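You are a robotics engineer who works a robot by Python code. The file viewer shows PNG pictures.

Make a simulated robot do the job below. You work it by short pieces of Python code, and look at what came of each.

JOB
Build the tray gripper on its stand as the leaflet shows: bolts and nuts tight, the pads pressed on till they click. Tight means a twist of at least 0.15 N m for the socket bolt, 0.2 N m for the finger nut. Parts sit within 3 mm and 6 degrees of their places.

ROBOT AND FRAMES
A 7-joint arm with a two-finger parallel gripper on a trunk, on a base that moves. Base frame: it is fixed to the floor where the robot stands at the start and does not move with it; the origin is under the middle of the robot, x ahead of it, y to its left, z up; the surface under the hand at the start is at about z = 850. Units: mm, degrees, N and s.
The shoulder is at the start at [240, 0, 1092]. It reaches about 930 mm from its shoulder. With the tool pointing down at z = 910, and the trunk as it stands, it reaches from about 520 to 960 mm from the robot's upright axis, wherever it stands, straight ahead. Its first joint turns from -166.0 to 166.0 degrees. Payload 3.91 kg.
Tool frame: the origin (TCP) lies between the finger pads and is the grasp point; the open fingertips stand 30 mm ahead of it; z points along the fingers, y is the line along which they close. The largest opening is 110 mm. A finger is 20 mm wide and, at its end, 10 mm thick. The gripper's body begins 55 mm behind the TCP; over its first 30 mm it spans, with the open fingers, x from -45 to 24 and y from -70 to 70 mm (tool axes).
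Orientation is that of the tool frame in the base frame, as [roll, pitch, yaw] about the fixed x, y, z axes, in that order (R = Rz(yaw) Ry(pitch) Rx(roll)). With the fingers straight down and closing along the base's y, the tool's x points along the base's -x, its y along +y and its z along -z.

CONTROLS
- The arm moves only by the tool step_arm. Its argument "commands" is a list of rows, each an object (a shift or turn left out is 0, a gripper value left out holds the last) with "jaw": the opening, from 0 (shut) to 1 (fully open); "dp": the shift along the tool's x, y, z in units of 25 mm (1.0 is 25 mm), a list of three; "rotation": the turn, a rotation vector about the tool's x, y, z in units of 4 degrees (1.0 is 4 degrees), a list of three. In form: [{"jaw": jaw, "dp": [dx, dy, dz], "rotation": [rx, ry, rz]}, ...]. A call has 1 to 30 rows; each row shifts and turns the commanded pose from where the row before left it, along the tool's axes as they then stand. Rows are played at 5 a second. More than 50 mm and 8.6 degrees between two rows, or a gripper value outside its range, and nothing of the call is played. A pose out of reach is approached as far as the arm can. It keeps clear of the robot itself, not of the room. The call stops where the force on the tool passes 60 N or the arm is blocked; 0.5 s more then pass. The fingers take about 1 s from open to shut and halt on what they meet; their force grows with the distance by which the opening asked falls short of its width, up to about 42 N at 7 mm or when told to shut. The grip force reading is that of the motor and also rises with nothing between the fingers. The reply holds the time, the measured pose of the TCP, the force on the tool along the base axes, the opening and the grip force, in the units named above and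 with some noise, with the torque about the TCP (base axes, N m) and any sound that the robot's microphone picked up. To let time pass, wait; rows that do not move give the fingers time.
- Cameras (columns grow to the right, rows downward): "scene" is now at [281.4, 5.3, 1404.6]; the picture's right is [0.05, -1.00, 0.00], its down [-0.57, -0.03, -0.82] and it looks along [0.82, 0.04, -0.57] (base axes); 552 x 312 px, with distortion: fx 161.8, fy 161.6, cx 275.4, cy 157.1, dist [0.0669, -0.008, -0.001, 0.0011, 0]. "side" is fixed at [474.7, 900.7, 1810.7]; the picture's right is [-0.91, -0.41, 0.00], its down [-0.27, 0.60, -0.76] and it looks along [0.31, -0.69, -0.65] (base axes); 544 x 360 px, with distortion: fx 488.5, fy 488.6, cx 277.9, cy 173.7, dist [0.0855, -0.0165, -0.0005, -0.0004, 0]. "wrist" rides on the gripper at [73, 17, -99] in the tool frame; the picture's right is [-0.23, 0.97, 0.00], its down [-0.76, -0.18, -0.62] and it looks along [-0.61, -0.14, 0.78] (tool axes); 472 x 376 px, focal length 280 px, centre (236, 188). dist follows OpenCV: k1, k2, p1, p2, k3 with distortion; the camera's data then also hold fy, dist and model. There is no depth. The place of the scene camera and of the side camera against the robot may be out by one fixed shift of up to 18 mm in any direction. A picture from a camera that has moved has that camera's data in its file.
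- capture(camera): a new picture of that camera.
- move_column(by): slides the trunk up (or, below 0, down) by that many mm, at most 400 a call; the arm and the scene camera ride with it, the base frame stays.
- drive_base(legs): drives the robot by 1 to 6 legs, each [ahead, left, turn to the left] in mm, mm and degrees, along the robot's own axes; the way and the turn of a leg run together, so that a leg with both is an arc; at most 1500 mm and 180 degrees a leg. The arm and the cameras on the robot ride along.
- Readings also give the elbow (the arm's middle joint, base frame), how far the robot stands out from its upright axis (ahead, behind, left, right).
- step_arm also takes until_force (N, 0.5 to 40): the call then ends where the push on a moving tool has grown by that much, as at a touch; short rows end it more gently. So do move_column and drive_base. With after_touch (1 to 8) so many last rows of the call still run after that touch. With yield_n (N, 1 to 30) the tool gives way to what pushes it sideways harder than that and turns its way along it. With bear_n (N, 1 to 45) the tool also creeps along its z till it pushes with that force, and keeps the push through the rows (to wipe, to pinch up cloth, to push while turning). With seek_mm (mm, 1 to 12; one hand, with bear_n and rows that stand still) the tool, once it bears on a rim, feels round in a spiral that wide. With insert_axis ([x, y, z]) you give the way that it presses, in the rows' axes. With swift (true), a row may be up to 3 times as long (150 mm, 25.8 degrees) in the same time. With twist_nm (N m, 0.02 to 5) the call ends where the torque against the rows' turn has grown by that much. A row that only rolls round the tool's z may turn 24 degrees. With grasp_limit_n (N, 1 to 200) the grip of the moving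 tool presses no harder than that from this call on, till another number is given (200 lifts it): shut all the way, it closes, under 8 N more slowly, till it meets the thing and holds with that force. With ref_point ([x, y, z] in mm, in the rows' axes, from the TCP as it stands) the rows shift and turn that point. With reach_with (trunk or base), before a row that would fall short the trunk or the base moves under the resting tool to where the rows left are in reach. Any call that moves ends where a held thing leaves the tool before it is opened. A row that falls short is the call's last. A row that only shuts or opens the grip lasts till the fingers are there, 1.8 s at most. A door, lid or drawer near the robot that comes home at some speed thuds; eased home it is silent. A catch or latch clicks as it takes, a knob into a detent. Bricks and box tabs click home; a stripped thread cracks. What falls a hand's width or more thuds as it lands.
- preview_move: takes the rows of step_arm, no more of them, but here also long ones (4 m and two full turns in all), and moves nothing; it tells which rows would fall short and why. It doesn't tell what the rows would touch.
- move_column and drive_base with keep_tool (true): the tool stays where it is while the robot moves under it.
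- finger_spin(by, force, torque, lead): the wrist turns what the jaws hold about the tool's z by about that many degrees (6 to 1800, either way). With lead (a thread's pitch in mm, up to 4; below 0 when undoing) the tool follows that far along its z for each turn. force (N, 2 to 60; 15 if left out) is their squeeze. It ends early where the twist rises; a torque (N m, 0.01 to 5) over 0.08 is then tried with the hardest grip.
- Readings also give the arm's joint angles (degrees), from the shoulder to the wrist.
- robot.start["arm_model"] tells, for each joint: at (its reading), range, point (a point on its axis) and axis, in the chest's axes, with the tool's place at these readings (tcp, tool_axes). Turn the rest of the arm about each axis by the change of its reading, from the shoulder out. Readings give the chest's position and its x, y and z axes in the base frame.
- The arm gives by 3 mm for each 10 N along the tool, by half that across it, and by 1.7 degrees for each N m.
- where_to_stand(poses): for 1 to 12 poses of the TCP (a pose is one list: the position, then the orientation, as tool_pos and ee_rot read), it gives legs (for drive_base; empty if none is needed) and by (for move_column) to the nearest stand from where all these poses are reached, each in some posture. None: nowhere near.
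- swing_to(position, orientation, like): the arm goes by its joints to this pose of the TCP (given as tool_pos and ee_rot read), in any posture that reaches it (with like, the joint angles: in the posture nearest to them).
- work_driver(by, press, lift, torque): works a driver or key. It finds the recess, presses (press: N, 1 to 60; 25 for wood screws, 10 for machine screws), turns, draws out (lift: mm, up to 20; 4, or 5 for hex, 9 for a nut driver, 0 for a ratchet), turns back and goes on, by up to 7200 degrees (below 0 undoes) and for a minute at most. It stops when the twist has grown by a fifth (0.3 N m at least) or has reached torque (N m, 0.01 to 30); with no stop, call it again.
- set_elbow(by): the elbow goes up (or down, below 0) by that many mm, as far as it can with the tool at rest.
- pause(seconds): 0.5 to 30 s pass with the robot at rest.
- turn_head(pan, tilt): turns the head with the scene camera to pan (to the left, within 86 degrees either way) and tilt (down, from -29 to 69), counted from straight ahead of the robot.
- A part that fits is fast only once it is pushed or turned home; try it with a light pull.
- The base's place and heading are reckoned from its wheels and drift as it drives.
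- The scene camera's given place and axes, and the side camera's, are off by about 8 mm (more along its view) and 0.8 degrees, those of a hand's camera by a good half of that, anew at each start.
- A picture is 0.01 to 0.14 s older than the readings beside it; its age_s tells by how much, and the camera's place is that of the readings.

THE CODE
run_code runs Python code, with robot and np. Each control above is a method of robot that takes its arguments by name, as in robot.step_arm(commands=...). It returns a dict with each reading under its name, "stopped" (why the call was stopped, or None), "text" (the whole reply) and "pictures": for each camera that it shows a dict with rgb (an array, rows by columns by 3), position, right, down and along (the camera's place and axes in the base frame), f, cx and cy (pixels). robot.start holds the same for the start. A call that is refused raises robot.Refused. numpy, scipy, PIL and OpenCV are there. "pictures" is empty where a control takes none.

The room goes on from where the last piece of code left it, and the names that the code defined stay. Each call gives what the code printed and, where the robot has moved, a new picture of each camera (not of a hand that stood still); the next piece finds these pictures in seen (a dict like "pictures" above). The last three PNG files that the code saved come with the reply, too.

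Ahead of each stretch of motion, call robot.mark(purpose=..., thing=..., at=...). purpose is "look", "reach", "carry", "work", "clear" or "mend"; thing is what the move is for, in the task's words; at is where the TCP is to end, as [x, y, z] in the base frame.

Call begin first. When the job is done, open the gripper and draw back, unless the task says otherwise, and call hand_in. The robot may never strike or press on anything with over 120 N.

Request:
begin()

```text
The code runs in /workdir/runs/start0.
t: 0.0
tool_pos: [532.0, -296.3, 1163.8]
ee_rot: [-180.0, 0.0, 180.0]
contact_force: [0.1, 0.0, 0.4]
ft_torque: [-0.02, 0.02, -0.02]
width: 110.1
grip_force: 0.1
joint angles: [-10.6, 108.7, 61.4, 103.7, -116.7, -111.3, -103.0]
elbow: [573.7, 31.9, 1222.2]
trunk travel left (down, up): [-607.0, 76.0]
robot x, y, heading: [0.5, 1.0, 0.2]
stands out: [644.0, 340.0, 340.0, 367.0]
chest position: [140.3, -0.4, 1090.7]
chest axes: [[1.0, 0.0, 0.0], [0.0, 1.0, 0.0], [0.0, 0.0, 1.0]]
head pan, tilt: [2.7, 34.9]
at 0 s; pictures: scene, wrist, side
```

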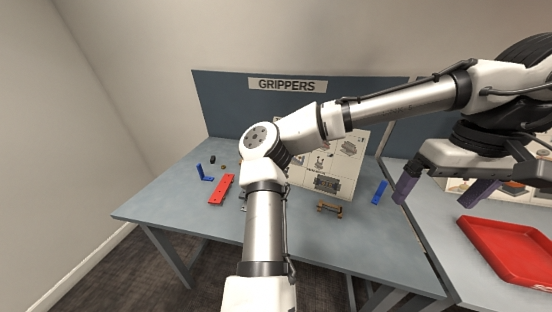

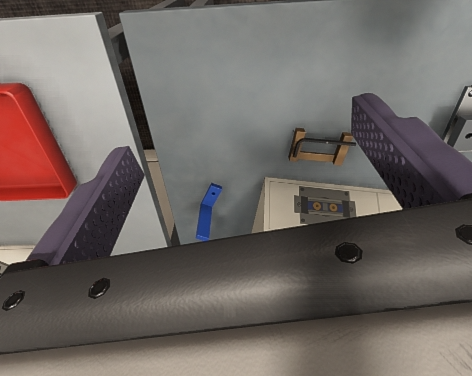

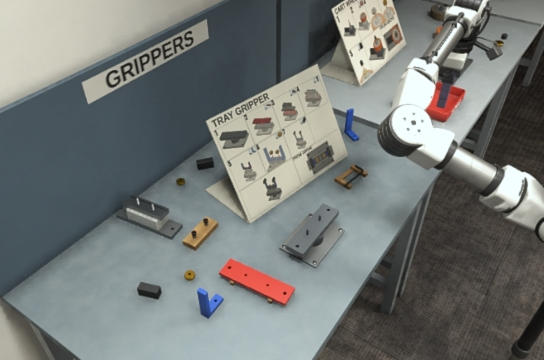

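```python
import cv2, json
from PIL import Image
print(robot.start.keys())
print(robot.start['arm_model'])
for k,v in robot.start['pictures'].items():
    print(k,{a:(b if a!='rgb' else b.shape) for a,b in v.items()})
def save(img,name,s=1,crop=None):
    if crop is not None:
        x0,y0,x1,y1=crop; img=img[y0:y1,x0:x1]
    im=cv2.resize(img,None,fx=s,fy=s,interpolation=cv2.INTER_CUBIC)
    Image.fromarray(im).save(name)
P=robot.start['pictures']
save(P['side']['rgb'],'a.png',6,(195,55,365,230))
save(P['side']['rgb'],'b.png',4,(100,140,380,330))
save(P['scene']['rgb'],'c.png',5,(180,110,400,230))
print([m for m in dir(robot) if not m.startswith('_')])
```

```text
dict_keys(['stopped', 'text', 't', 'tool_pos', 'ee_rot', 'contact_force', 'ft_torque', 'width', 'grip_force', 'joint angles', 'elbow', 'trunk travel left (down, up)', 'robot x, y, heading', 'stands out', 'chest position', 'chest axes', 'head pan, tilt', 'pictures', 'arm_model'])
{'at': [-10.6, 108.68, 61.42, 103.7, -116.67, -111.3, -103.05], 'range': [[-164.0, 164.0], [-66.0, 124.0], [-147.0, 147.0], [2.0, 147.0], [-164.0, 164.0], [-115.0, 115.0], [-172.0, 172.0]], 'point': [[100.0, 0.0, 100.0], [100.0, 0.0, 0.0], [200.6, 18.8, 34.6], [435.6, 31.3, 131.3], [443.4, -74.7, 188.0], [392.0, -296.8, 277.2], [392.0, -296.9, 207.2]], 'axis': [[0.0, 0.0, -1.0], [0.184, -0.9829, 0.0], [0.9311, 0.1743, 0.3203], [0.3645, -0.4185, -0.8319], [-0.21, -0.9073, 0.3644], [-0.9743, 0.2253, -0.0006], [0.0003, -0.0013, -1.0]], 'slides': [False, False, False, False, False, False, False], 'tcp': [392.1, -297.1, 72.2], 'tool_axes': [[-1.0, -0.0005, -0.0003], [-0.0005, 1.0, -0.0013], [0.0003, -0.0013, -1.0]]}
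scene {'position': array([ 281.4,    5.3, 1404.6]), 'right': array([ 0.0474, -0.9989,  0.    ]), 'down': array([-0.5709, -0.0271, -0.8206]), 'along': array([ 0.8196,  0.0389, -0.5716]), 'f': 161.8, 'cx': 275.4, 'cy': 157.1, 'fy': 161.6, 'dist': array([ 0.0669, -0.008 , -0.001 ,  0.0011,  0.    ]), 'model': 'radial', 'age_s': 0.028, 'rgb': (312, 552, 3)}
wrist {'position': array([ 458.1, -280.1, 1263.5]), 'right': array([ 0.2268,  0.974 , -0.0022]), 'down': array([ 0.7611, -0.1759,  0.6243]), 'along': array([ 0.6077, -0.1433, -0.7811]), 'f': 280.1, 'cx': 236.0, 'cy': 188.0, 'age_s': 0.015, 'rgb': (376, 472, 3)}
side {'position': array([ 474.7,  900.7, 1810.7]), 'right': array([-0.911 , -0.4124,  0.    ]), 'down': array([-0.2695,  0.5954, -0.7569]), 'along': array([ 0.3121, -0.6896, -0.6535]), 'f': 488.5, 'cx': 277.9, 'cy': 173.7, 'fy': 488.6, 'dist': array([ 0.0855, -0.0165, -0.0005, -0.0004,  0.    ]), 'model': 'radial', 'age_s': 0.089, 'rgb': (360, 544, 3)}
['Refused', 'start']
at 0 s; pictures: a.png, b.png, c.png
```

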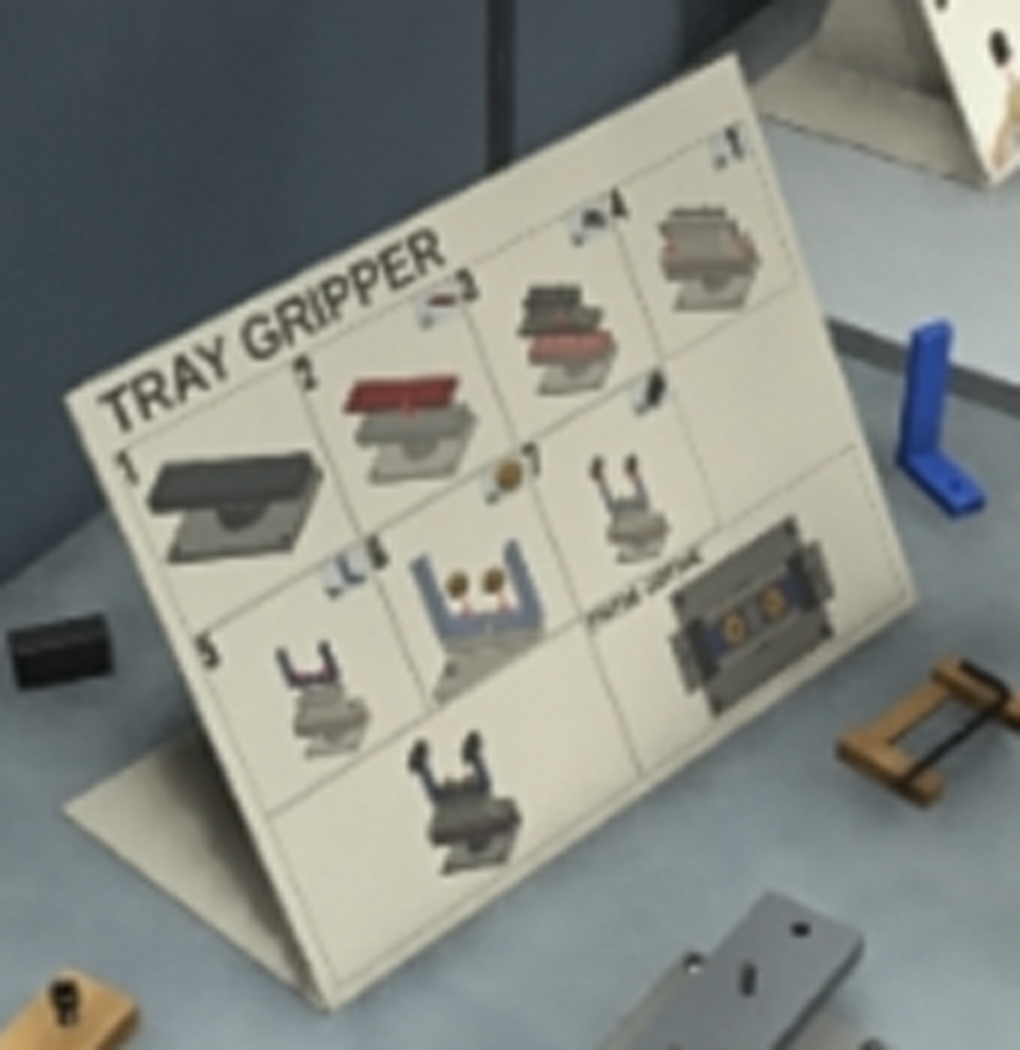

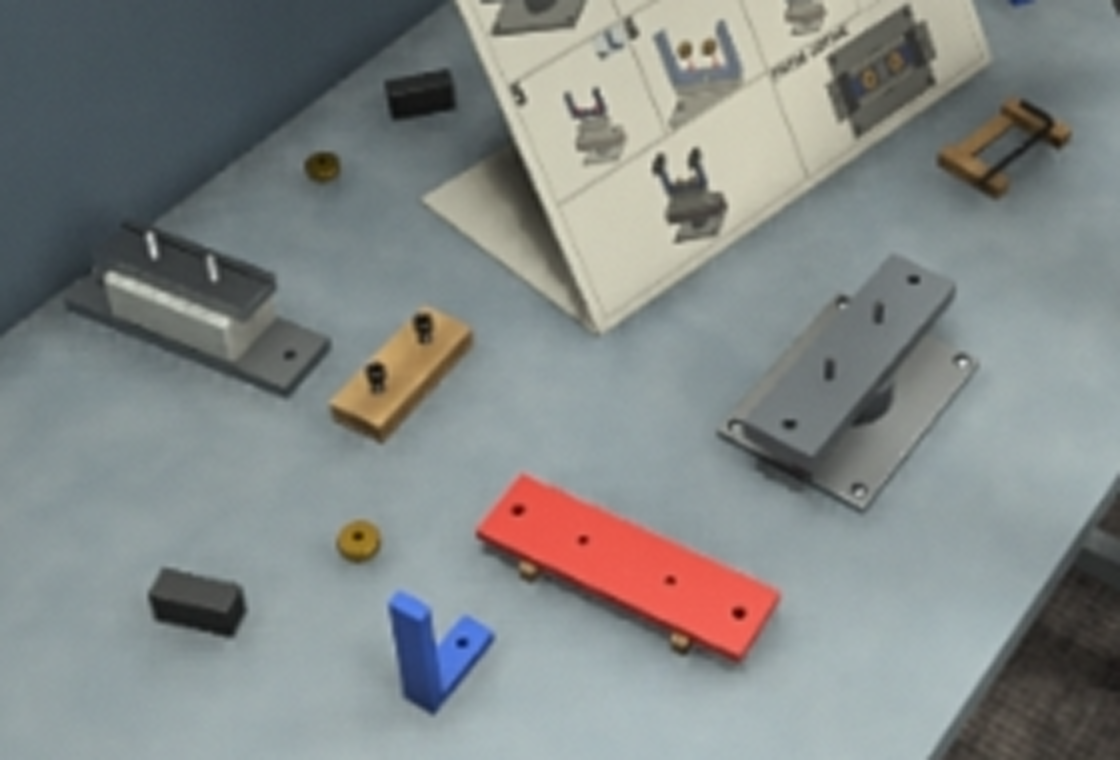

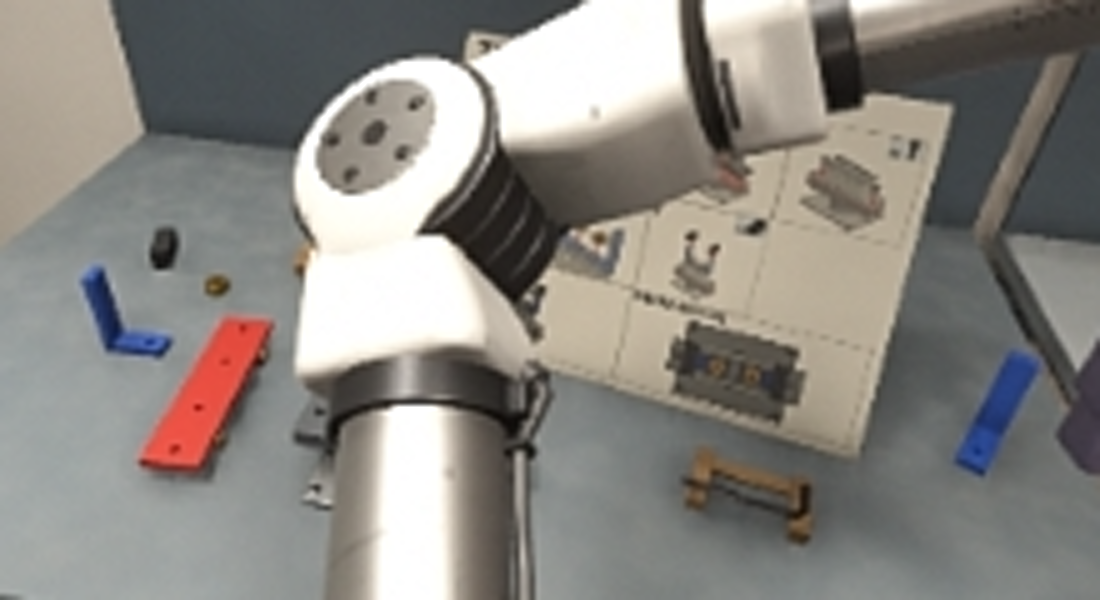

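```python
from scipy.spatial.transform import Rotation as Rot
from scipy.optimize import least_squares
np.set_printoptions(precision=2,suppress=True,linewidth=150)
def Kof(c): return np.array([[c['f'],0,c['cx']],[0,c.get('fy',c['f']),c['cy']],[0,0,1.]])
def Rof(c):
    M=np.array([c['right'],c['down'],c['along']]).T
    u,s,vt=np.linalg.svd(M); return u@vt
def ray(c,u,v):
    d=np.array(c.get('dist',np.zeros(5)),float)
    p=cv2.undistortPointsIter(np.array([[[u,v]]],float),Kof(c),d,None,None,(3,100,1e-9))[0,0]
    r=Rof(c)@np.array([p[0],p[1],1.]); return r/np.linalg.norm(r)
def onz(c,u,v,z):
    r=ray(c,u,v); o=np.array(c['position']); return o+r*(z-o[2])/r[2]
def proj(c,X):
    X=np.atleast_2d(np.array(X,float)); Xc=(X-np.array(c['position']))@Rof(c)
    p,_=cv2.projectPoints(Xc,np.zeros(3),np.zeros(3),Kof(c),np.array(c.get('dist',np.zeros(5)),float)); return p[:,0]
def tri(obs):
    A=np.zeros((3,3));b=np.zeros(3)
    for c,u,v in obs:
        r=ray(c,u,v);M=np.eye(3)-np.outer(r,r);A+=M;b+=M@np.array(c['position'])
    X=np.linalg.solve(A,b)
    return X,[proj(c,X)[0]-[u,v] for c,u,v in obs]
def avg(cam,n=8):
    ps=[robot.capture(camera=cam)['pictures'][cam] for i in range(n)]
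    c=dict(ps[-1]); c['rgbf']=np.mean([p['rgb'].astype(float) for p in ps],0); c['rgb']=c['rgbf'].round().astype(np.uint8)
    for k in ['position','right','down','along']: c[k]=np.mean([p[k] for p in ps],0)
    return c
S0=avg('side',16);C0=avg('scene',16);W0=avg('wrist',16)
def b2(u,v): return (100+(u+.5)/4-.5,140+(v+.5)/4-.5)
def c2(u,v): return (180+(u+.5)/5-.5,110+(v+.5)/5-.5)
def a2(u,v): return (195+(u+.5)/6-.5,55+(v+.5)/6-.5)
for n,s,c in [('red h1',b2(518,510),c2(243,328)),('red h2',b2(583,540),c2(226,361)),('red h3',b2(670,580),c2(199,407)),('red h4',b2(739,613),c2(175,449)),('nut',b2(358,537),c2(217,283)),('fing hole',b2(462,642),c2(150,342)),('fing top',b2(410,602),c2(93,272)),('fing2 hole',a2(957,486),c2(977,451)),('fing2 top',a2(930,328),c2(1023,358)),('pad',b2(197,598),c2(164,247))]:
    print(n,tri([(S0,*s),(C0,*c)]))
for n,s,z in [('stand h1',b2(790,424),900),('stand h2',b2(913,280),900),('stand base',b2(862,508),852),('bolt1',b2(377,372),880),('bolt2',b2(424,321),880),('body hole',b2(290,355),858),('nut2',b2(322,163),858),('pad2',b2(420,95),860),('leaf1',b2(597,332),850),('leaf2',b2(993,62),850),('leaf back',b2(422,200),850),('key',b2(1010,150),865)]:
    print(n,onz(S0,*s,z))
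save(S0['rgb'],'a.png',6,(195,55,365,230))
save(S0['rgb'],'b.png',4,(100,140,380,330))
save(W0['rgb'],'c.png',4,(180,80,472,260))
```

```text
red h1 (array([887.95, 269.45, 866.25]), [array([0.55, 1.08]), array([ 0.3 , -0.52])])
red h2 (array([842.23, 272.44, 864.92]), [array([0.65, 1.19]), array([ 0.35, -0.6 ])])
red h3 (array([782.3 , 277.7 , 865.95]), [array([0.75, 1.22]), array([ 0.4 , -0.68])])
red h4 (array([735.99, 281.93, 865.44]), [array([0.97, 1.45]), array([ 0.53, -0.87])])
nut (array([967.92, 321.93, 859.53]), [array([0.6 , 1.29]), array([ 0.32, -0.55])])
fing hole (array([874.88, 359.19, 857.04]), [array([0.8 , 1.46]), array([ 0.42, -0.67])])
fing top (array([878.51, 395.35, 939.54]), [array([0.62, 1.21]), array([ 0.35, -0.53])])
fing2 hole (array([ 786.11, -402.18,  841.69]), [array([0.04, 0.17]), array([ 0.07, -0.12])])
fing2 top (array([ 817.84, -425.98,  922.52]), [array([0.02, 0.18]), array([ 0.08, -0.12])])
pad (array([1025.61,  399.57,  864.58]), [array([0.71, 1.58]), array([ 0.36, -0.61])])
stand h1 [756.59 164.43 900.  ]
stand h2 [730.57  17.15 900.  ]
stand base [705.43 169.34 852.  ]
bolt1 [1019.55  216.43  880.  ]
bolt2 [1015.42  165.53  880.  ]
body hole [1092.38  210.63  858.  ]
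nut2 [1178.1    40.76  858.  ]
pad2 [1151.91  -54.2   860.  ]
leaf1 [921.6  102.96 850.  ]
leaf2 [ 770.03 -284.97  850.  ]
leaf back [1096.3    38.12  850.  ]
key [ 721.67 -172.92  865.  ]
at 0 s; pictures: a.png, b.png, c.png
```

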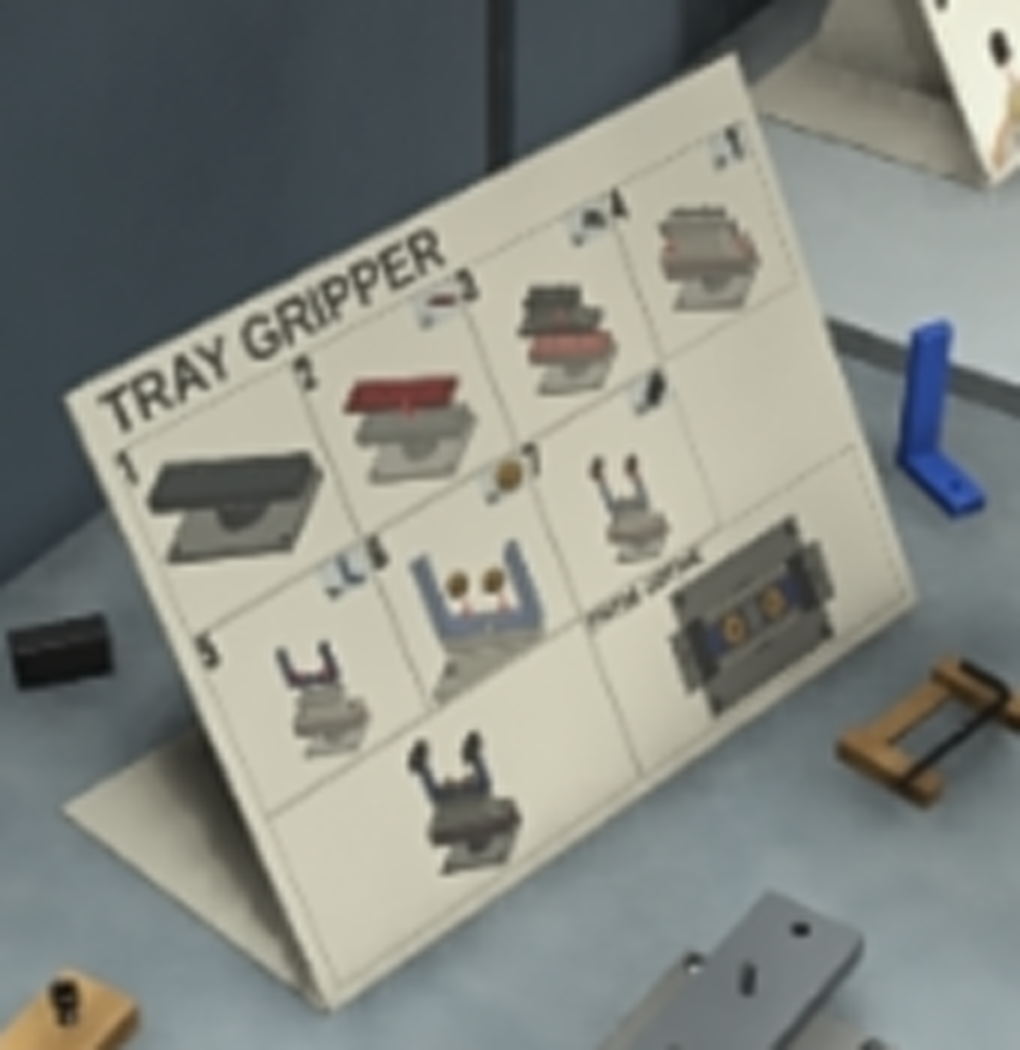

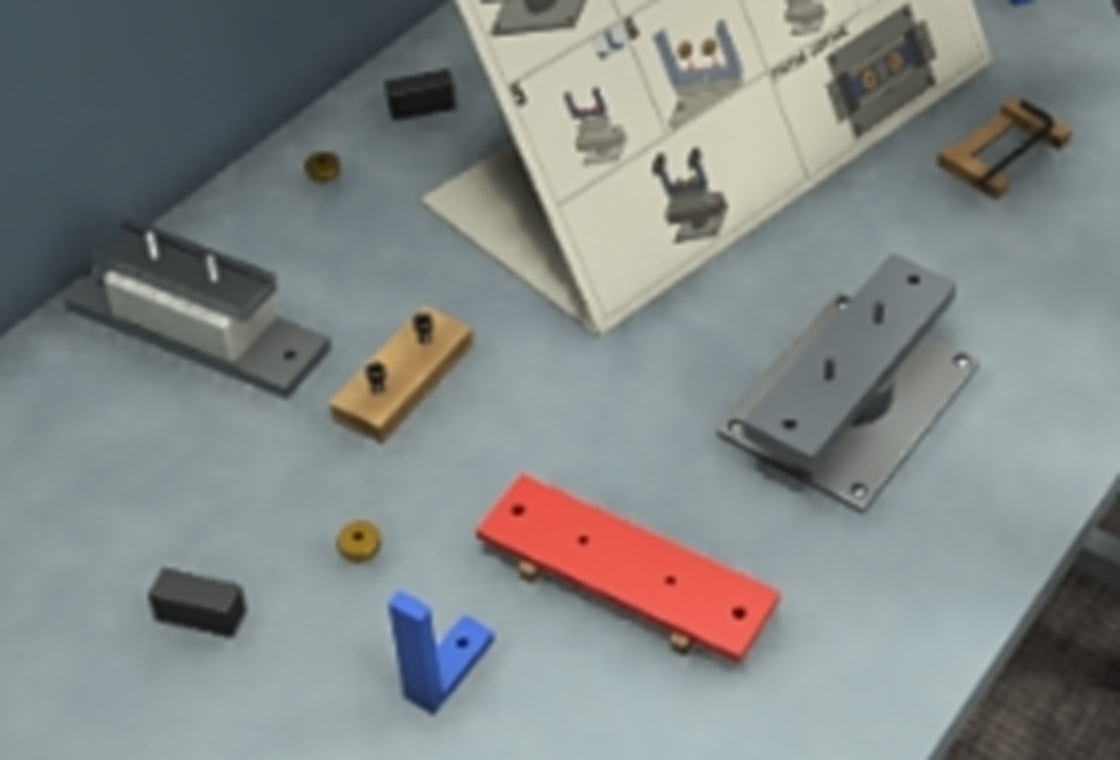

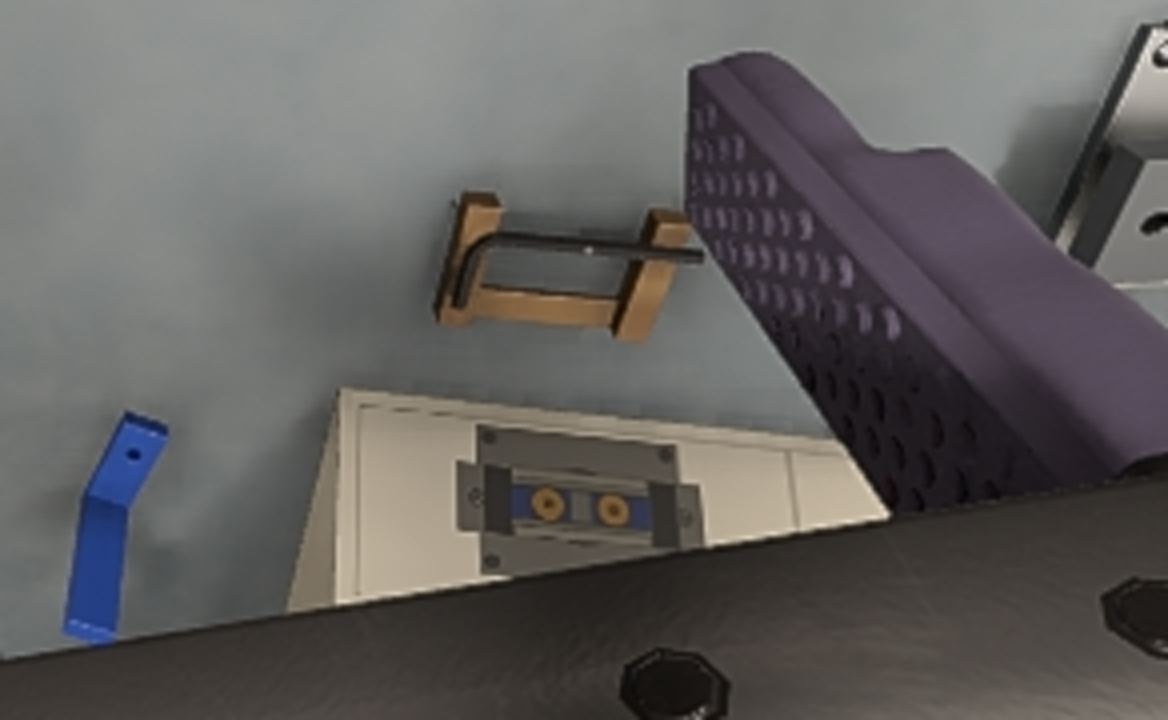

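```python
for n,p in [('edgeL',(112,214)),('edgeR',(447,296)),('backL',(209,136)),('backR',(376,156))]: print(n,onz(C0,*p,850))
print('legs floor',onz(C0,190,289,0))
print('leaf TR',tri([(S0,*a2(735,52)),(C0,*c2(952,104))]))
print('leaf TL',tri([(S0,*a2(65,398)),(C0,*c2(466,33))]))
print('leaf BR',tri([(S0,*a2(915,602)),(C0,*c2(857,457))]))
def w2(u,v): return (180+(u+.5)/4-.5,80+(v+.5)/4-.5)
print('leaf BR w',tri([(S0,*a2(915,602)),(W0,*w2(340,389))]), onz(W0,*w2(340,389),850))
print('f2 hole', tri([(S0,*a2(957,486)),(W0,*w2(133,455))]))
for p in [(703,257),(490,238),(459,305)]: print('key',onz(W0,*w2(*p),868))
for p in [(121,13),(300,2),(176,240)]: print('tab',onz(W0,*p,850))
for p in [(3,297),(333,359),(440,172),(110,212),(208,144)]: print('tab side',onz(S0,*p,850))
poses=[[745,90,930,180,0,180],[745,90,1080,180,0,180],[1178,41,880,180,0,180],[1152,-54,880,180,0,180],[1160,235,900,180,0,90],[1025,400,880,180,0,180],[810,-420,930,180,0,180]]
print(robot.where_to_stand(poses=poses)['text'])
save(C0['rgb'],'a.png',2.5); save(S0['rgb'],'b.png',2.5)
```

```text
edgeL [664.2  651.25 850.  ]
edgeR [ 468.94 -428.67  850.  ]
backL [1322.09  538.69  850.  ]
backR [1115.6  -549.42  850.  ]
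legs floor [688.65 610.07   0.  ]
leaf TR (array([ 912.18, -348.08, 1107.75]), [array([ 0.03, -0.55]), array([-0.27,  0.34])])
leaf TL (array([1055.87,   54.75, 1111.51]), [array([0.03, 0.2 ]), array([ 0.05, -0.09])])
leaf BR (array([ 776.55, -301.04,  836.71]), [array([0.02, 0.07]), array([ 0.03, -0.05])])
leaf BR w (array([ 775.97, -299.67,  837.67]), [array([0.09, 0.13]), array([-0.03,  0.27])]) [ 766.18 -298.96  850.  ]
f2 hole (array([ 787.5 , -403.97,  842.02]), [array([-0.18, -0.3 ]), array([ 0.09, -0.59])])
key [ 720.65 -145.56  868.  ]
key [ 692.76 -228.    868.  ]
key [ 721.24 -243.08  868.  ]
tab [ 471.89 -433.19  850.  ]
tab [ 511.37 -212.34  850.  ]
tab [ 893.76 -519.3   850.  ]
tab side [1326.48  536.82  850.  ]
tab side [587.01 375.4  850.  ]
tab side [ 494.37 -320.19  850.  ]
tab side [1285.38  222.18  850.  ]
tab side [1199.66 -153.55  850.  ]
legs: [[375.0, 0.0, 0.0]]
by: -200.0
at 0 s; pictures: scene, wrist, side, a.png, b.png
```

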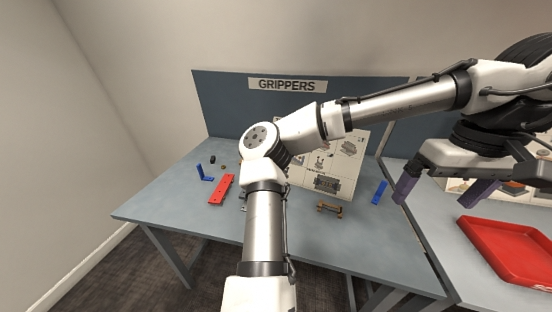

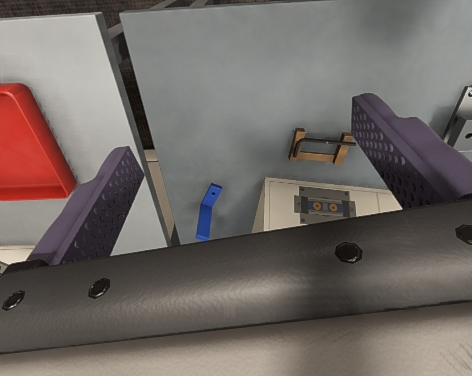

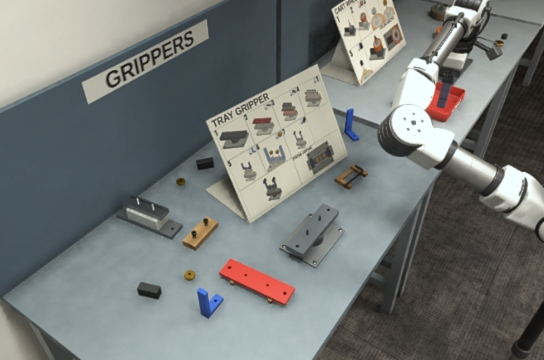

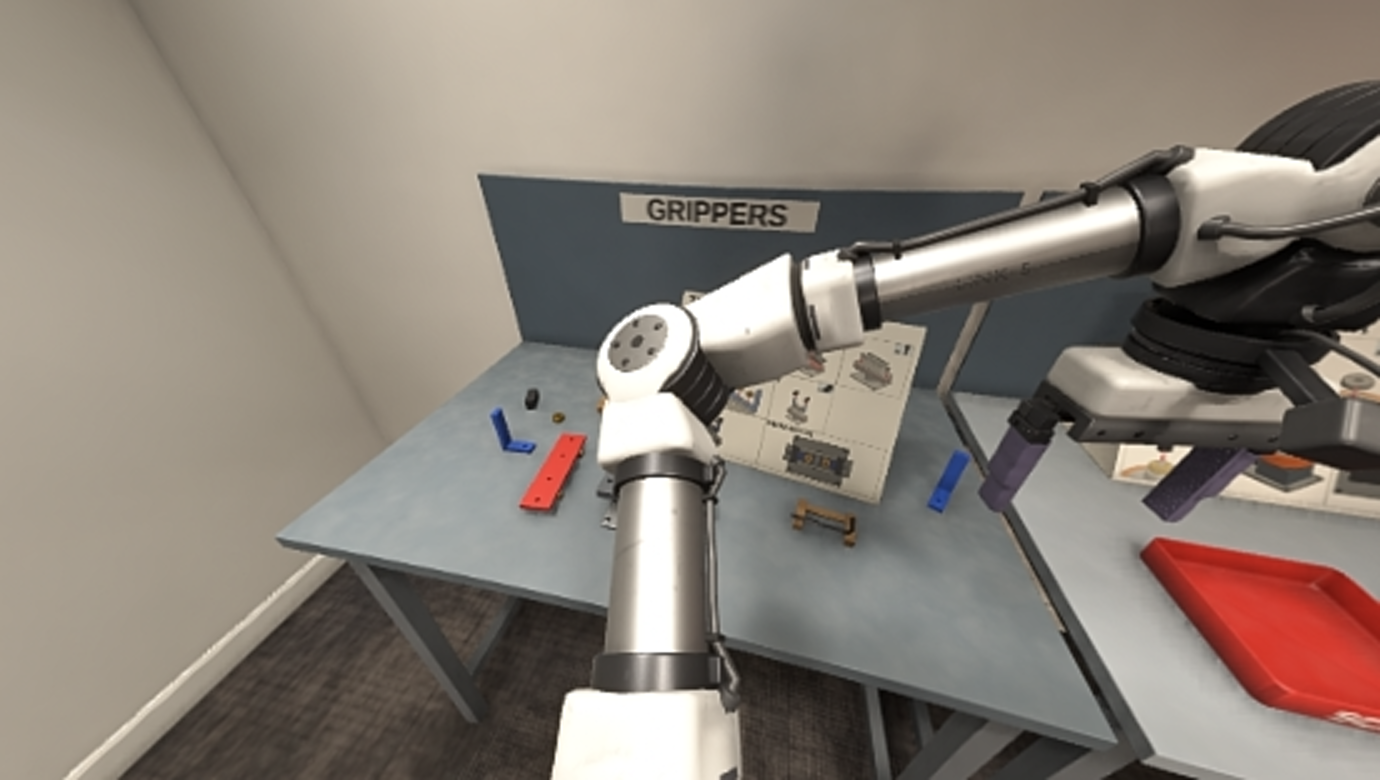

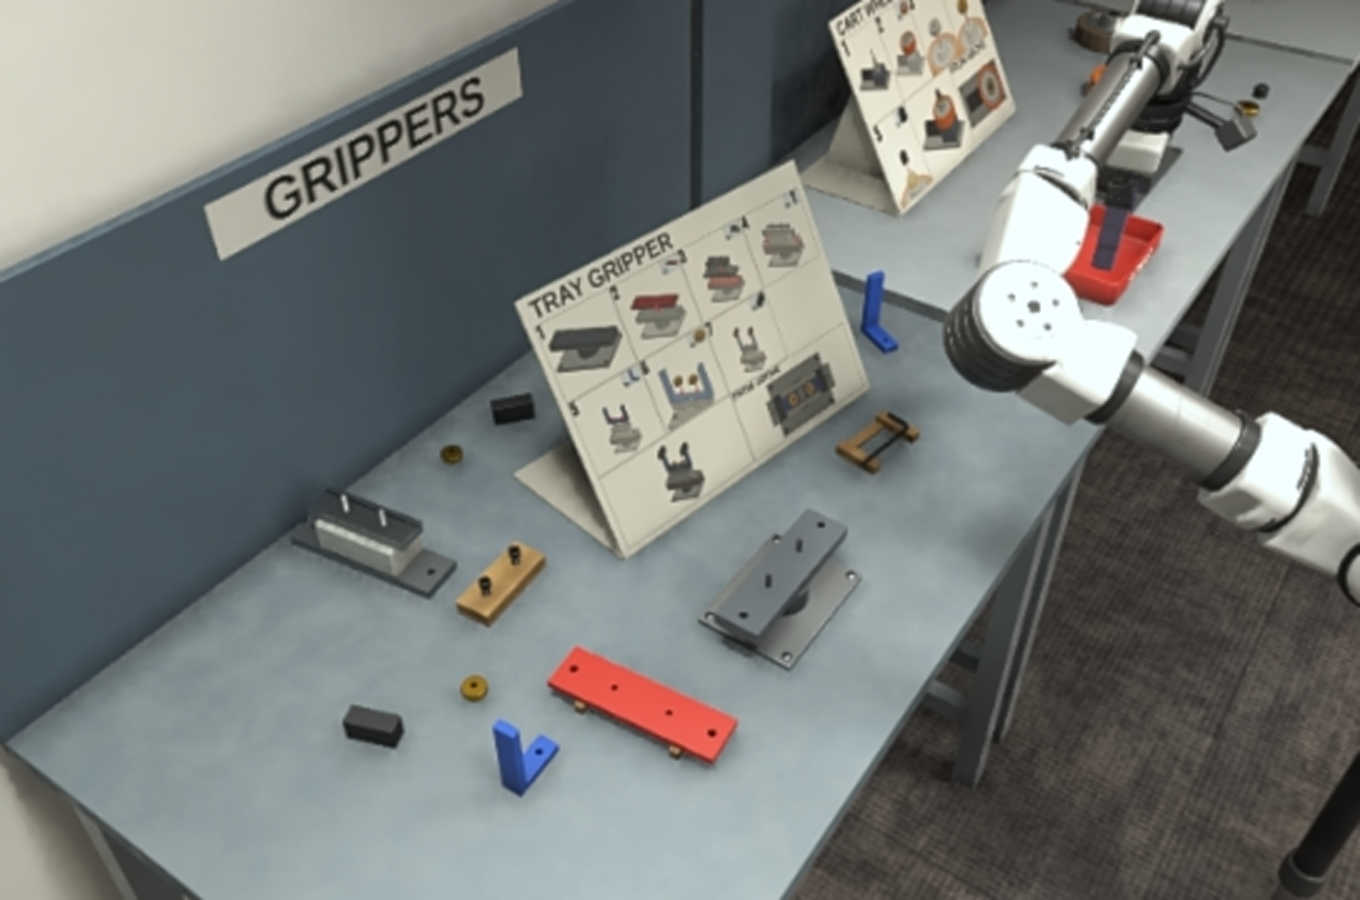

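```python
from scipy.spatial.transform import Slerp
AM=robot.start['arm_model']
def fk(q,chest=None,axes=None):
    R=np.eye(3);t=np.zeros(3);pts=[];axs=[]
    for i in range(7):
        p=np.array(AM['point'][i]);a=np.array(AM['axis'][i]);a/=np.linalg.norm(a)
        pts.append(R@p+t);axs.append(R@a)
        Ri=Rot.from_rotvec(a*np.radians(q[i]-AM['at'][i])).as_matrix()
        t=R@(p-Ri@p)+t;R=R@Ri
    pts.append(R@np.array(AM['tcp'])+t);Rt=R@np.array(AM['tool_axes']).T
    pts=np.array(pts);axs=np.array(axs)
    if chest is not None:
        A=np.array(axes).T;pts=pts@A.T+chest;Rt=A@Rt;axs=axs@A.T
    return pts,Rt,axs
def Rz(a): return Rot.from_euler('z',a,degrees=True).as_matrix()
def Rd(yaw,pitch=0,roll=0): return Rz(yaw)@Rot.from_euler('y',-pitch,degrees=True).as_matrix()@Rot.from_euler('x',roll,degrees=True).as_matrix()@np.diag([-1.,1,-1])
def rpy(R): return list(Rot.from_matrix(R).as_euler('xyz',degrees=True))
def pose_of(r): return np.array(r['tool_pos'],float),Rot.from_euler('xyz',r['ee_rot'],degrees=True).as_matrix()
ST={'r':robot.start,'jaw':1.0}
ST['p'],ST['R']=pose_of(robot.start)
def mkrows(wps,v=170,w=38,jaw=None,blend=40,start=None,nmin=2,ease=True):
    p0,R0=start if start is not None else (ST['p'],ST['R'])
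    ps=[p0]+[np.array(x[0],float) for x in wps];Rs=[R0]
    for x in wps: Rs.append(Rs[-1] if x[1] is None else x[1])
    T=[0]
    for i in range(len(wps)):
        d=np.linalg.norm(ps[i+1]-ps[i]);a=np.degrees(Rot.from_matrix(Rs[i].T@Rs[i+1]).magnitude())
        vi=wps[i][2] if len(wps[i])>2 else v
        T.append(T[-1]+max(d/vi,a/w,1e-3))
    T=np.array(T);tot=T[-1]
    ta=min(0.4,tot) if ease else 1e-6
    n=max(nmin,int(np.ceil((tot+ta)/0.2)))
    tt=np.linspace(0,tot+ta,n+1)
    s=np.where(tt<ta,tt**2/(2*ta),np.where(tt>tot,tot-(tot+ta-tt)**2/(2*ta),tt-ta/2));s=np.clip(s,0,tot)
    ps=np.array(ps);sl=Slerp(T,Rot.from_matrix(np.array(Rs)))
    def P(t): return np.array([np.interp(t,T,ps[:,k]) for k in range(3)]).T
    path=[]
    for t in s:
        h=min(blend/v,t,tot-t)
        path.append((P(np.linspace(t-h,t+h,11)).mean(0),sl(t).as_matrix()))
    rows=[]
    for i in range(n):
        (pa,Ra),(pb,Rb)=path[i],path[i+1]
        rows.append({'dp':[float(x) for x in Ra.T@(pb-pa)/25],'rotation':[float(x) for x in np.degrees(Rot.from_matrix(Ra.T@Rb).as_rotvec())/4]})
    if jaw is not None: rows[0]['jaw']=float(jaw/110)
    return rows,path
def brief(r):
    print('t',r['t'],'pos',r['tool_pos'],'rot',r['ee_rot'],'F',r['contact_force'],'T',r['ft_torque'],'w',r['width'],'g',r['grip_force'],'\n  q',r['joint angles'],'elb',r['elbow'],'base',r['robot x, y, heading'],'chest z',r['chest position'][2],'stopped:',r['stopped'])
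    known=('t:','tool_pos','ee_rot','contact_force','ft_torque','width','grip_force','joint angles','elbow','trunk travel','robot x','stands out','chest','head pan')
    for l in r['text'].split('\n'):
        if not l.startswith(known): print('  >>',l)
def go(wps,v=170,w=38,jaw=None,blend=40,ease=True,nmin=2,**kw):
    rows,path=mkrows(wps,v,w,jaw,blend,ease=ease,nmin=nmin)
    for i in range(0,len(rows),30):
        r=robot.step_arm(commands=rows[i:i+30],**kw)
        if r['stopped']: break
    ST['r']=r
    if r['stopped'] or 'bear_n' in kw or 'yield_n' in kw: ST['p'],ST['R']=pose_of(r)
    else: ST['p'],ST['R']=path[-1]
    brief(r)
    pm,Rm=pose_of(r); print('  err',pm-path[-1][0],np.degrees(Rot.from_matrix(Rm@path[-1][1].T).as_rotvec()))
    return r
def sync(r):
    ST['r']=r;ST['p'],ST['R']=pose_of(r);brief(r);return r
def wristcam(p,R):
    return dict(position=p+R@np.array([73,17,-99.]),right=R@np.array([-0.2268,0.974,0]),down=R@np.array([-0.7611,-0.1773,-0.624]),along=R@np.array([-0.6077,-0.1415,0.7814]),f=280.1,cx=236,cy=188)
LE=np.array([[922,103,850],[772,-300,850],[912,-348,1110],[1056,55,1111]])
w1=([735,-175,1090],Rd(-12,38)); w2_=([790,0,1090],Rd(-12,38))
for w in (w1,w2_): print(proj(wristcam(np.array(w[0]),w[1]),LE))
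rows,path=mkrows([w1,w2_,([770,100,1020],Rd(-5)),([812,275,960],Rd(-5))])
r=robot.preview_move(commands=rows);print(len(rows),r)
r=robot.capture(camera='wrist');print(r.keys(),r['text'])
```

```text
[[552.21 -95.93]
 [ 90.54 -29.05]
 [162.57 257.91]
 [517.2  207.02]]
[[351.84 -56.27]
 [-94.22   8.36]
 [ 18.8  279.11]
 [361.68 229.92]]
26 {'stopped': None, 'text': 'every row is in reach', 'every row is in reach': '', 'pictures': {}}
dict_keys(['stopped', 'text', 'taken', 'pictures']) taken
at 0 s; pictures: scene, wrist, side
```

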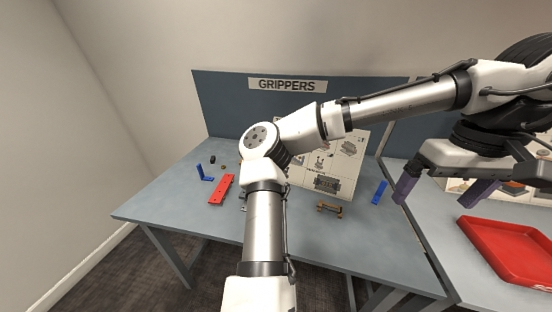

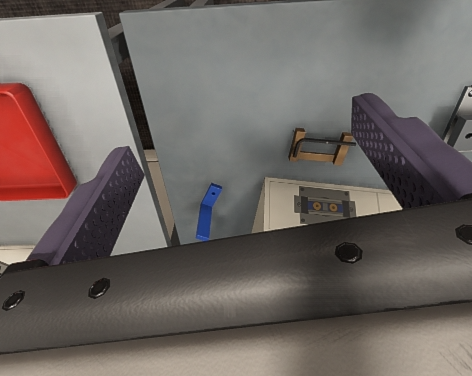

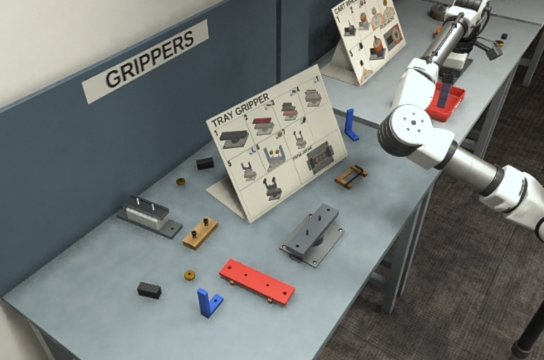

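```python
VIEWS=[]
def snap(name,n=8,r=None):
    r=r or ST['r']
    c=avg('wrist',n);c['tp'],c['tR']=pose_of(r);c['name']=name;c['width']=r['width'];c['base']=np.array(r['robot x, y, heading']);c['q']=r['joint angles'];VIEWS.append(c);return c
W0['tp'],W0['tR']=pose_of(robot.start);W0['name']='W0';W0['width']=110.1;VIEWS.append(W0)
robot.mark(purpose='look',thing='leaflet',at=[705,-170,1095])
r=go([([705,-170,1095],Rd(-12,39))])
W1=snap('W1');save(W1['rgb'][::-1,::-1],'a.png',3.5,(50,110,472,376))
```

```text
t 2.3 pos [706.7, -172.1, 1096.0] rot [-179.9, 39.0, 168.4] F [0.4, -0.4, -0.4] T [-0.02, 0.0, 0.0] w 110.1 g 0.0 
  q [-40.0, 99.9, 68.2, 123.3, -73.1, -90.6, -71.3] elb [529.3, 201.9, 1164.1] base [0.5, 1.0, 0.2] chest z 1090.8 stopped: None
  >> joints allow a turn about the tool's z of: [240.0, -110.0]
  err [ 1.7 -2.1  1. ] [-0.08  0.02  0.34]
at 2 s; pictures: scene, wrist, side, a.png
```

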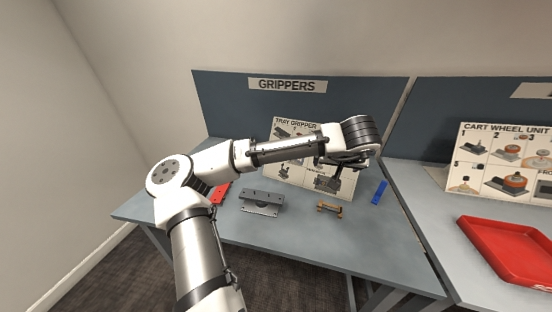

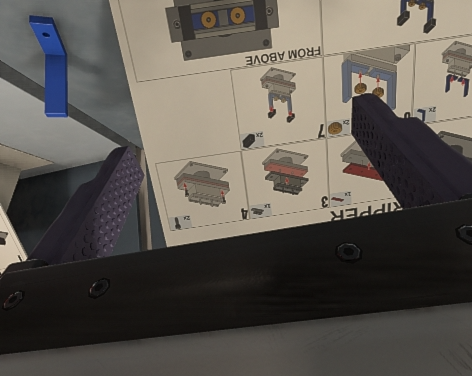

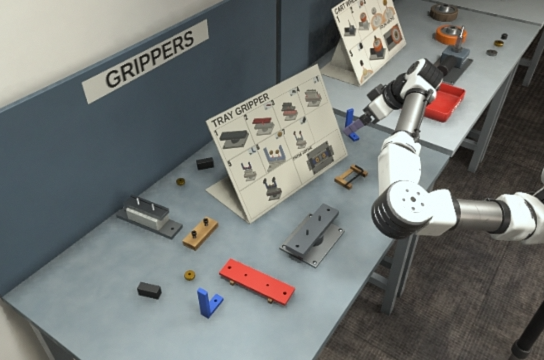

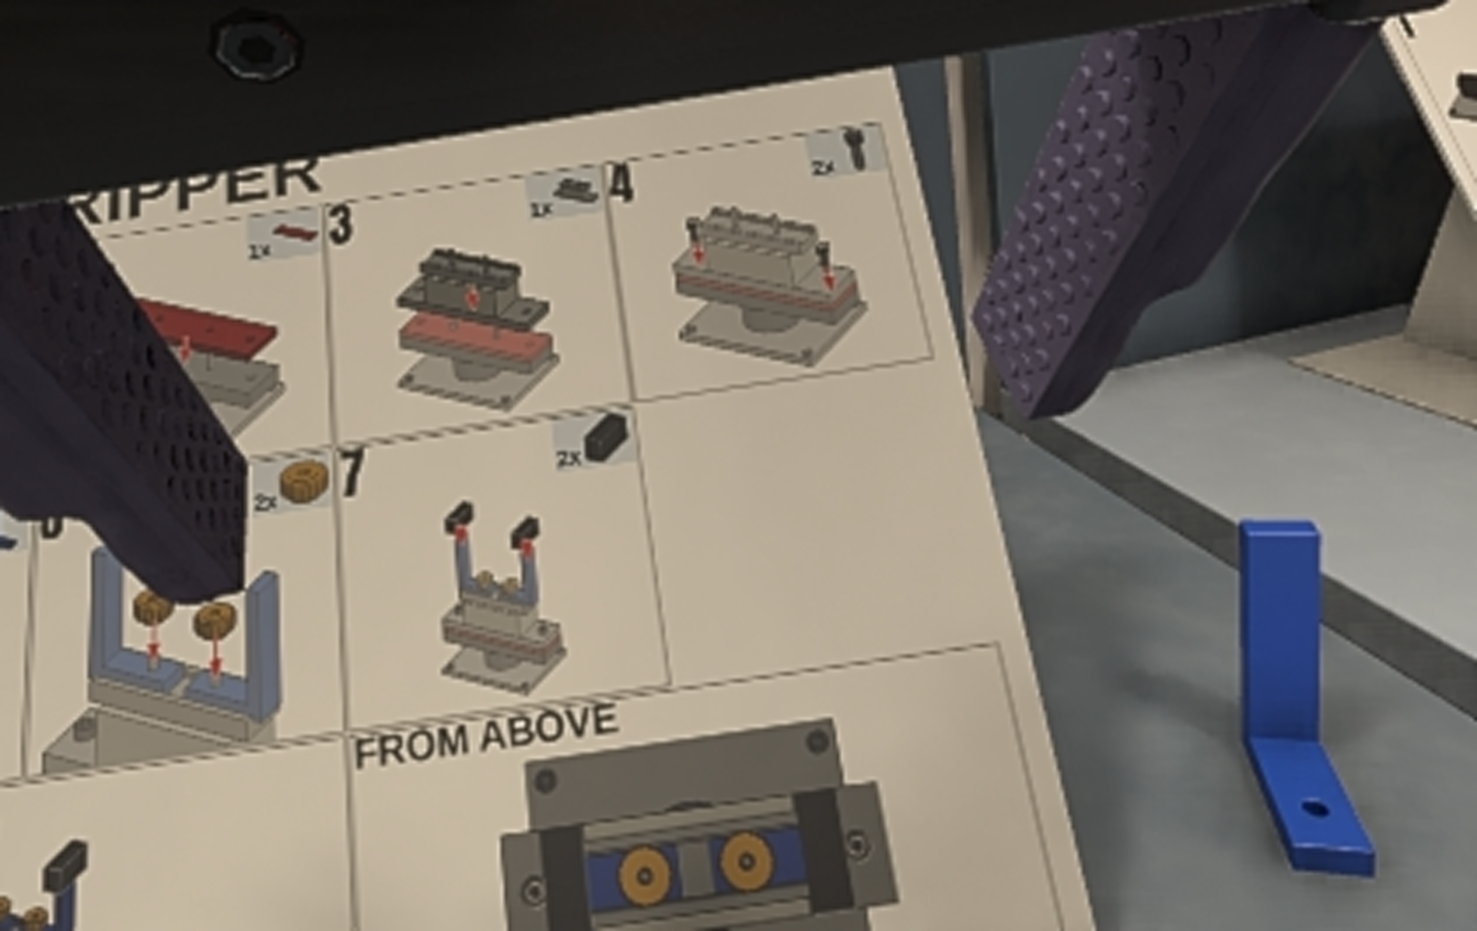

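```python
C1=avg('scene',8)
robot.mark(purpose='reach',thing='red plate',at=[812,275,885])
r=go([([762,85,1000],Rd(-8))])
W2=snap('W2');save(W2['rgb'],'a.png',3.5,(50,0,472,260))
```

```text
t 4.9 pos [758.5, 84.7, 1000.9] rot [-179.9, 0.0, 171.8] F [-0.5, 0.1, -0.2] T [0.0, 0.01, 0.0] w 110.1 g 0.1 
  q [-57.1, 95.3, 78.3, 95.2, -96.5, -101.0, -31.1] elb [462.5, 282.0, 1131.6] base [0.5, 1.0, 0.2] chest z 1090.2 stopped: None
  >> joints allow a turn about the tool's z of: [200.0, -150.0]
  err [-3.5 -0.3  0.9] [-0.1   0.01 -0.2 ]
at 5 s; pictures: scene, wrist, side, a.png
```

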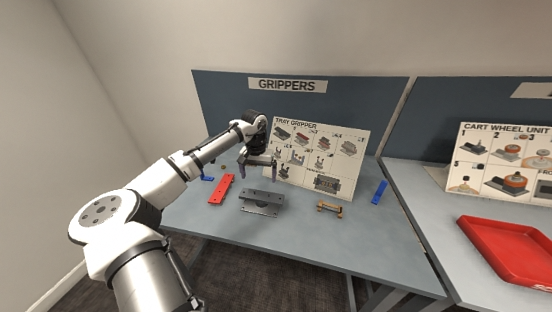

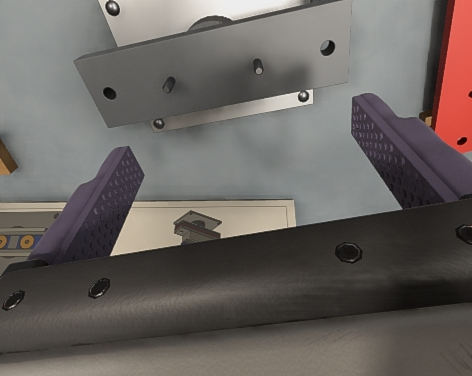

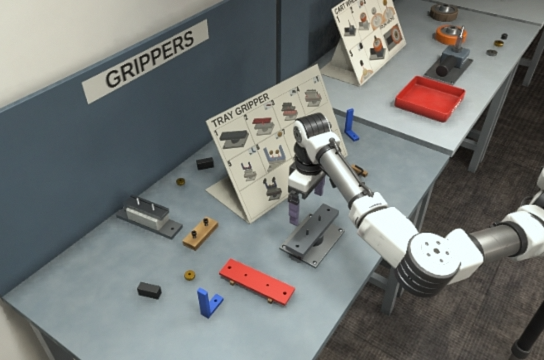

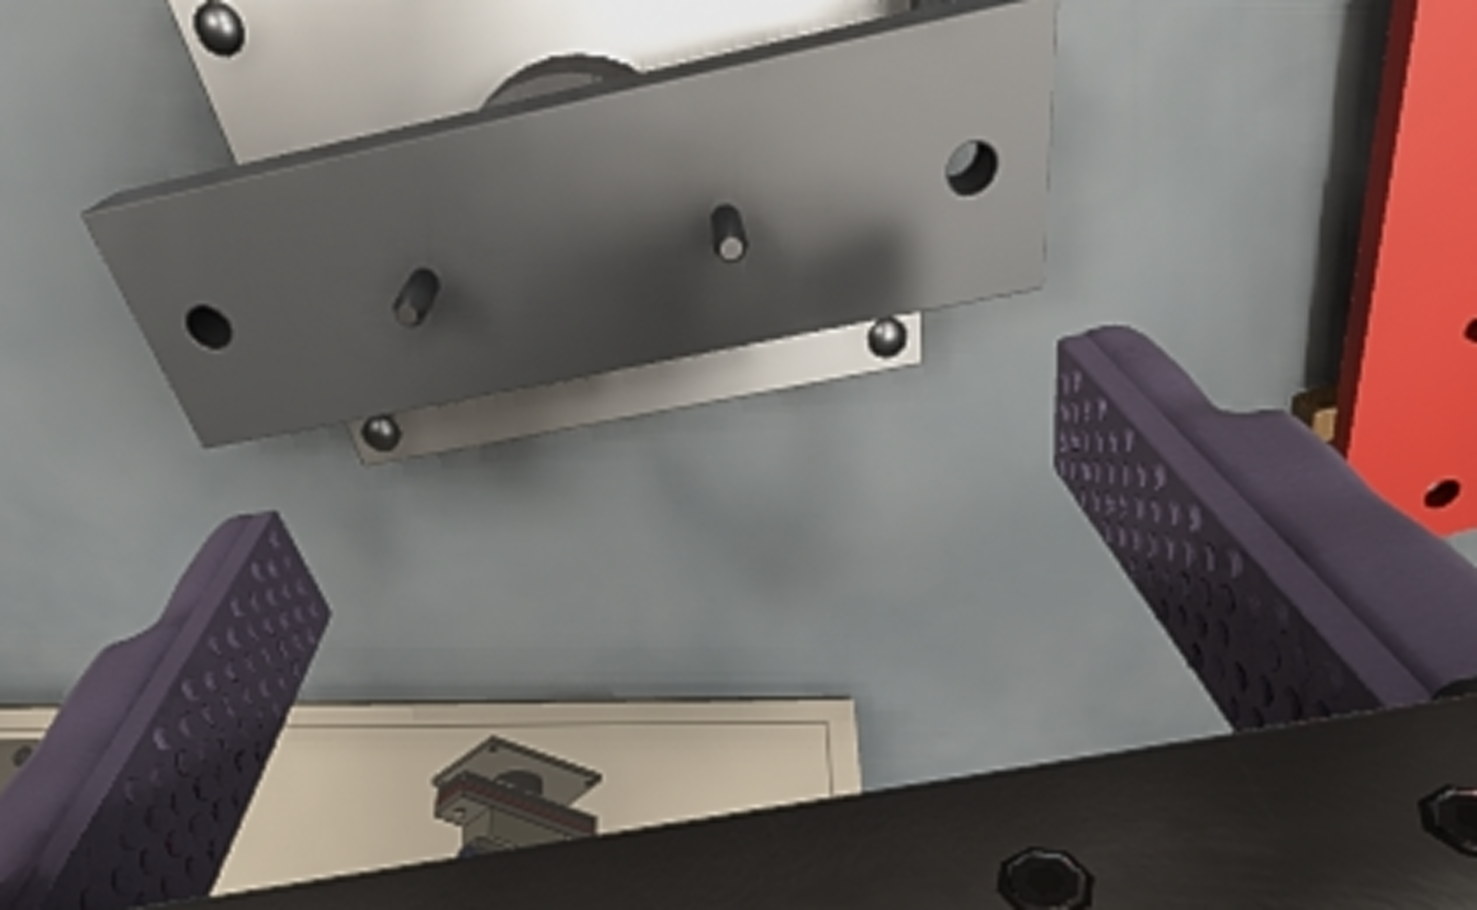

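```python
for c in VIEWS:
    print(c['name'],c['tR'].T@(c['position']-c['tp']),Rot.from_matrix(c['tR'].T@Rof(c)).as_rotvec(degrees=True))
for i in range(4):
    c=robot.capture(camera='wrist')['pictures']['wrist'];print(c['position'],c['right'].tolist(),c['along'].tolist(),c['age_s'])
c=ST['r']['pictures'];print({k:(v['position'],v['along'].tolist()) for k,v in c.items()})
r=ST['r'];print(fk(r['joint angles'],r['chest position'],Rz(0.2).T)[0][-1])
def un(s,x0,y0): return lambda u,v:(x0+(u+.5)/s-.5,y0+(v+.5)/s-.5)
f=un(3.5,50,0)
for n,w,s in [('hL',(971,167),(790,424)),('hR',(209,327),(913,280)),('pinL',(732,248),(830,361)),('pinR',(408,313),(880,303))]:
    print(n,tri([(W2,*f(*w)),(S0,*b2(*s))]))
print(tri([(W2,*f(1441,492)),(S0,*b2(518,510))]))
print(tri([(W2,*f(853,700)),(S0,*b2(597,332))]))
# finger corners
for p in [(10,55,30),(-10,55,30),(10,-55,30),(-10,-55,30)]:
    print(p,proj(W2,W2['tp']+W2['tR']@np.array(p)))
print([f(*p) for p in [(1059,340),(1055,465),(277,510),(331,613)]])
```

```text
W0 [ 73.9  16.2 -99.7] [-27.36 -34.68  98.67]
W1 [ 74.66  16.93 -99.47] [-27.3  -34.66  98.83]
W2 [ 73.76  17.39 -98.03] [-27.46 -34.58  98.69]
[ 688.   112.6 1098.9] [0.363, 0.9318, -0.0017] [0.5813, -0.2279, -0.7811] 0.038
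[ 688.   112.6 1098.9] [0.363, 0.9318, -0.0017] [0.5813, -0.2279, -0.7811] 0.038
[ 688.   112.6 1098.9] [0.363, 0.9318, -0.0017] [0.5813, -0.2279, -0.7811] 0.038
[ 688.   112.6 1098.9] [0.363, 0.9318, -0.0017] [0.5813, -0.2279, -0.7811] 0.038
{}
[758.54  86.96 998.83]
hL (array([756.59, 154.82, 887.  ]), [array([1.35, 5.74]), array([1.37, 0.77])])
hR (array([733.3 , -13.99, 869.36]), [array([5.84, 5.85]), array([2.23, 0.3 ])])
pinL (array([750.23, 106.19, 898.88]), [array([1.71, 5.15]), array([1.25, 0.67])])
pinR (array([740.87,  38.11, 891.45]), [array([3.2 , 5.48]), array([1.57, 0.6 ])])
(array([890.74, 265.08, 861.36]), [array([-0.07,  2.15]), array([0.53, 0.66])])
(array([925.33,  95.26, 839.29]), [array([-0.12,  1.05]), array([0.21, 0.43])])
(10, 55, 30) [[343.17 108.19]]
(-10, 55, 30) [[342.93 144.13]]
(10, -55, 30) [[130.6  153.09]]
(-10, -55, 30) [[146.42 182.18]]
[(352.2142857142857, 96.78571428571429), (351.07142857142856, 132.5), (128.78571428571428, 145.35714285714286), (144.21428571428572, 174.78571428571428)]
at 5 s; pictures: none, as the robot has not moved
```

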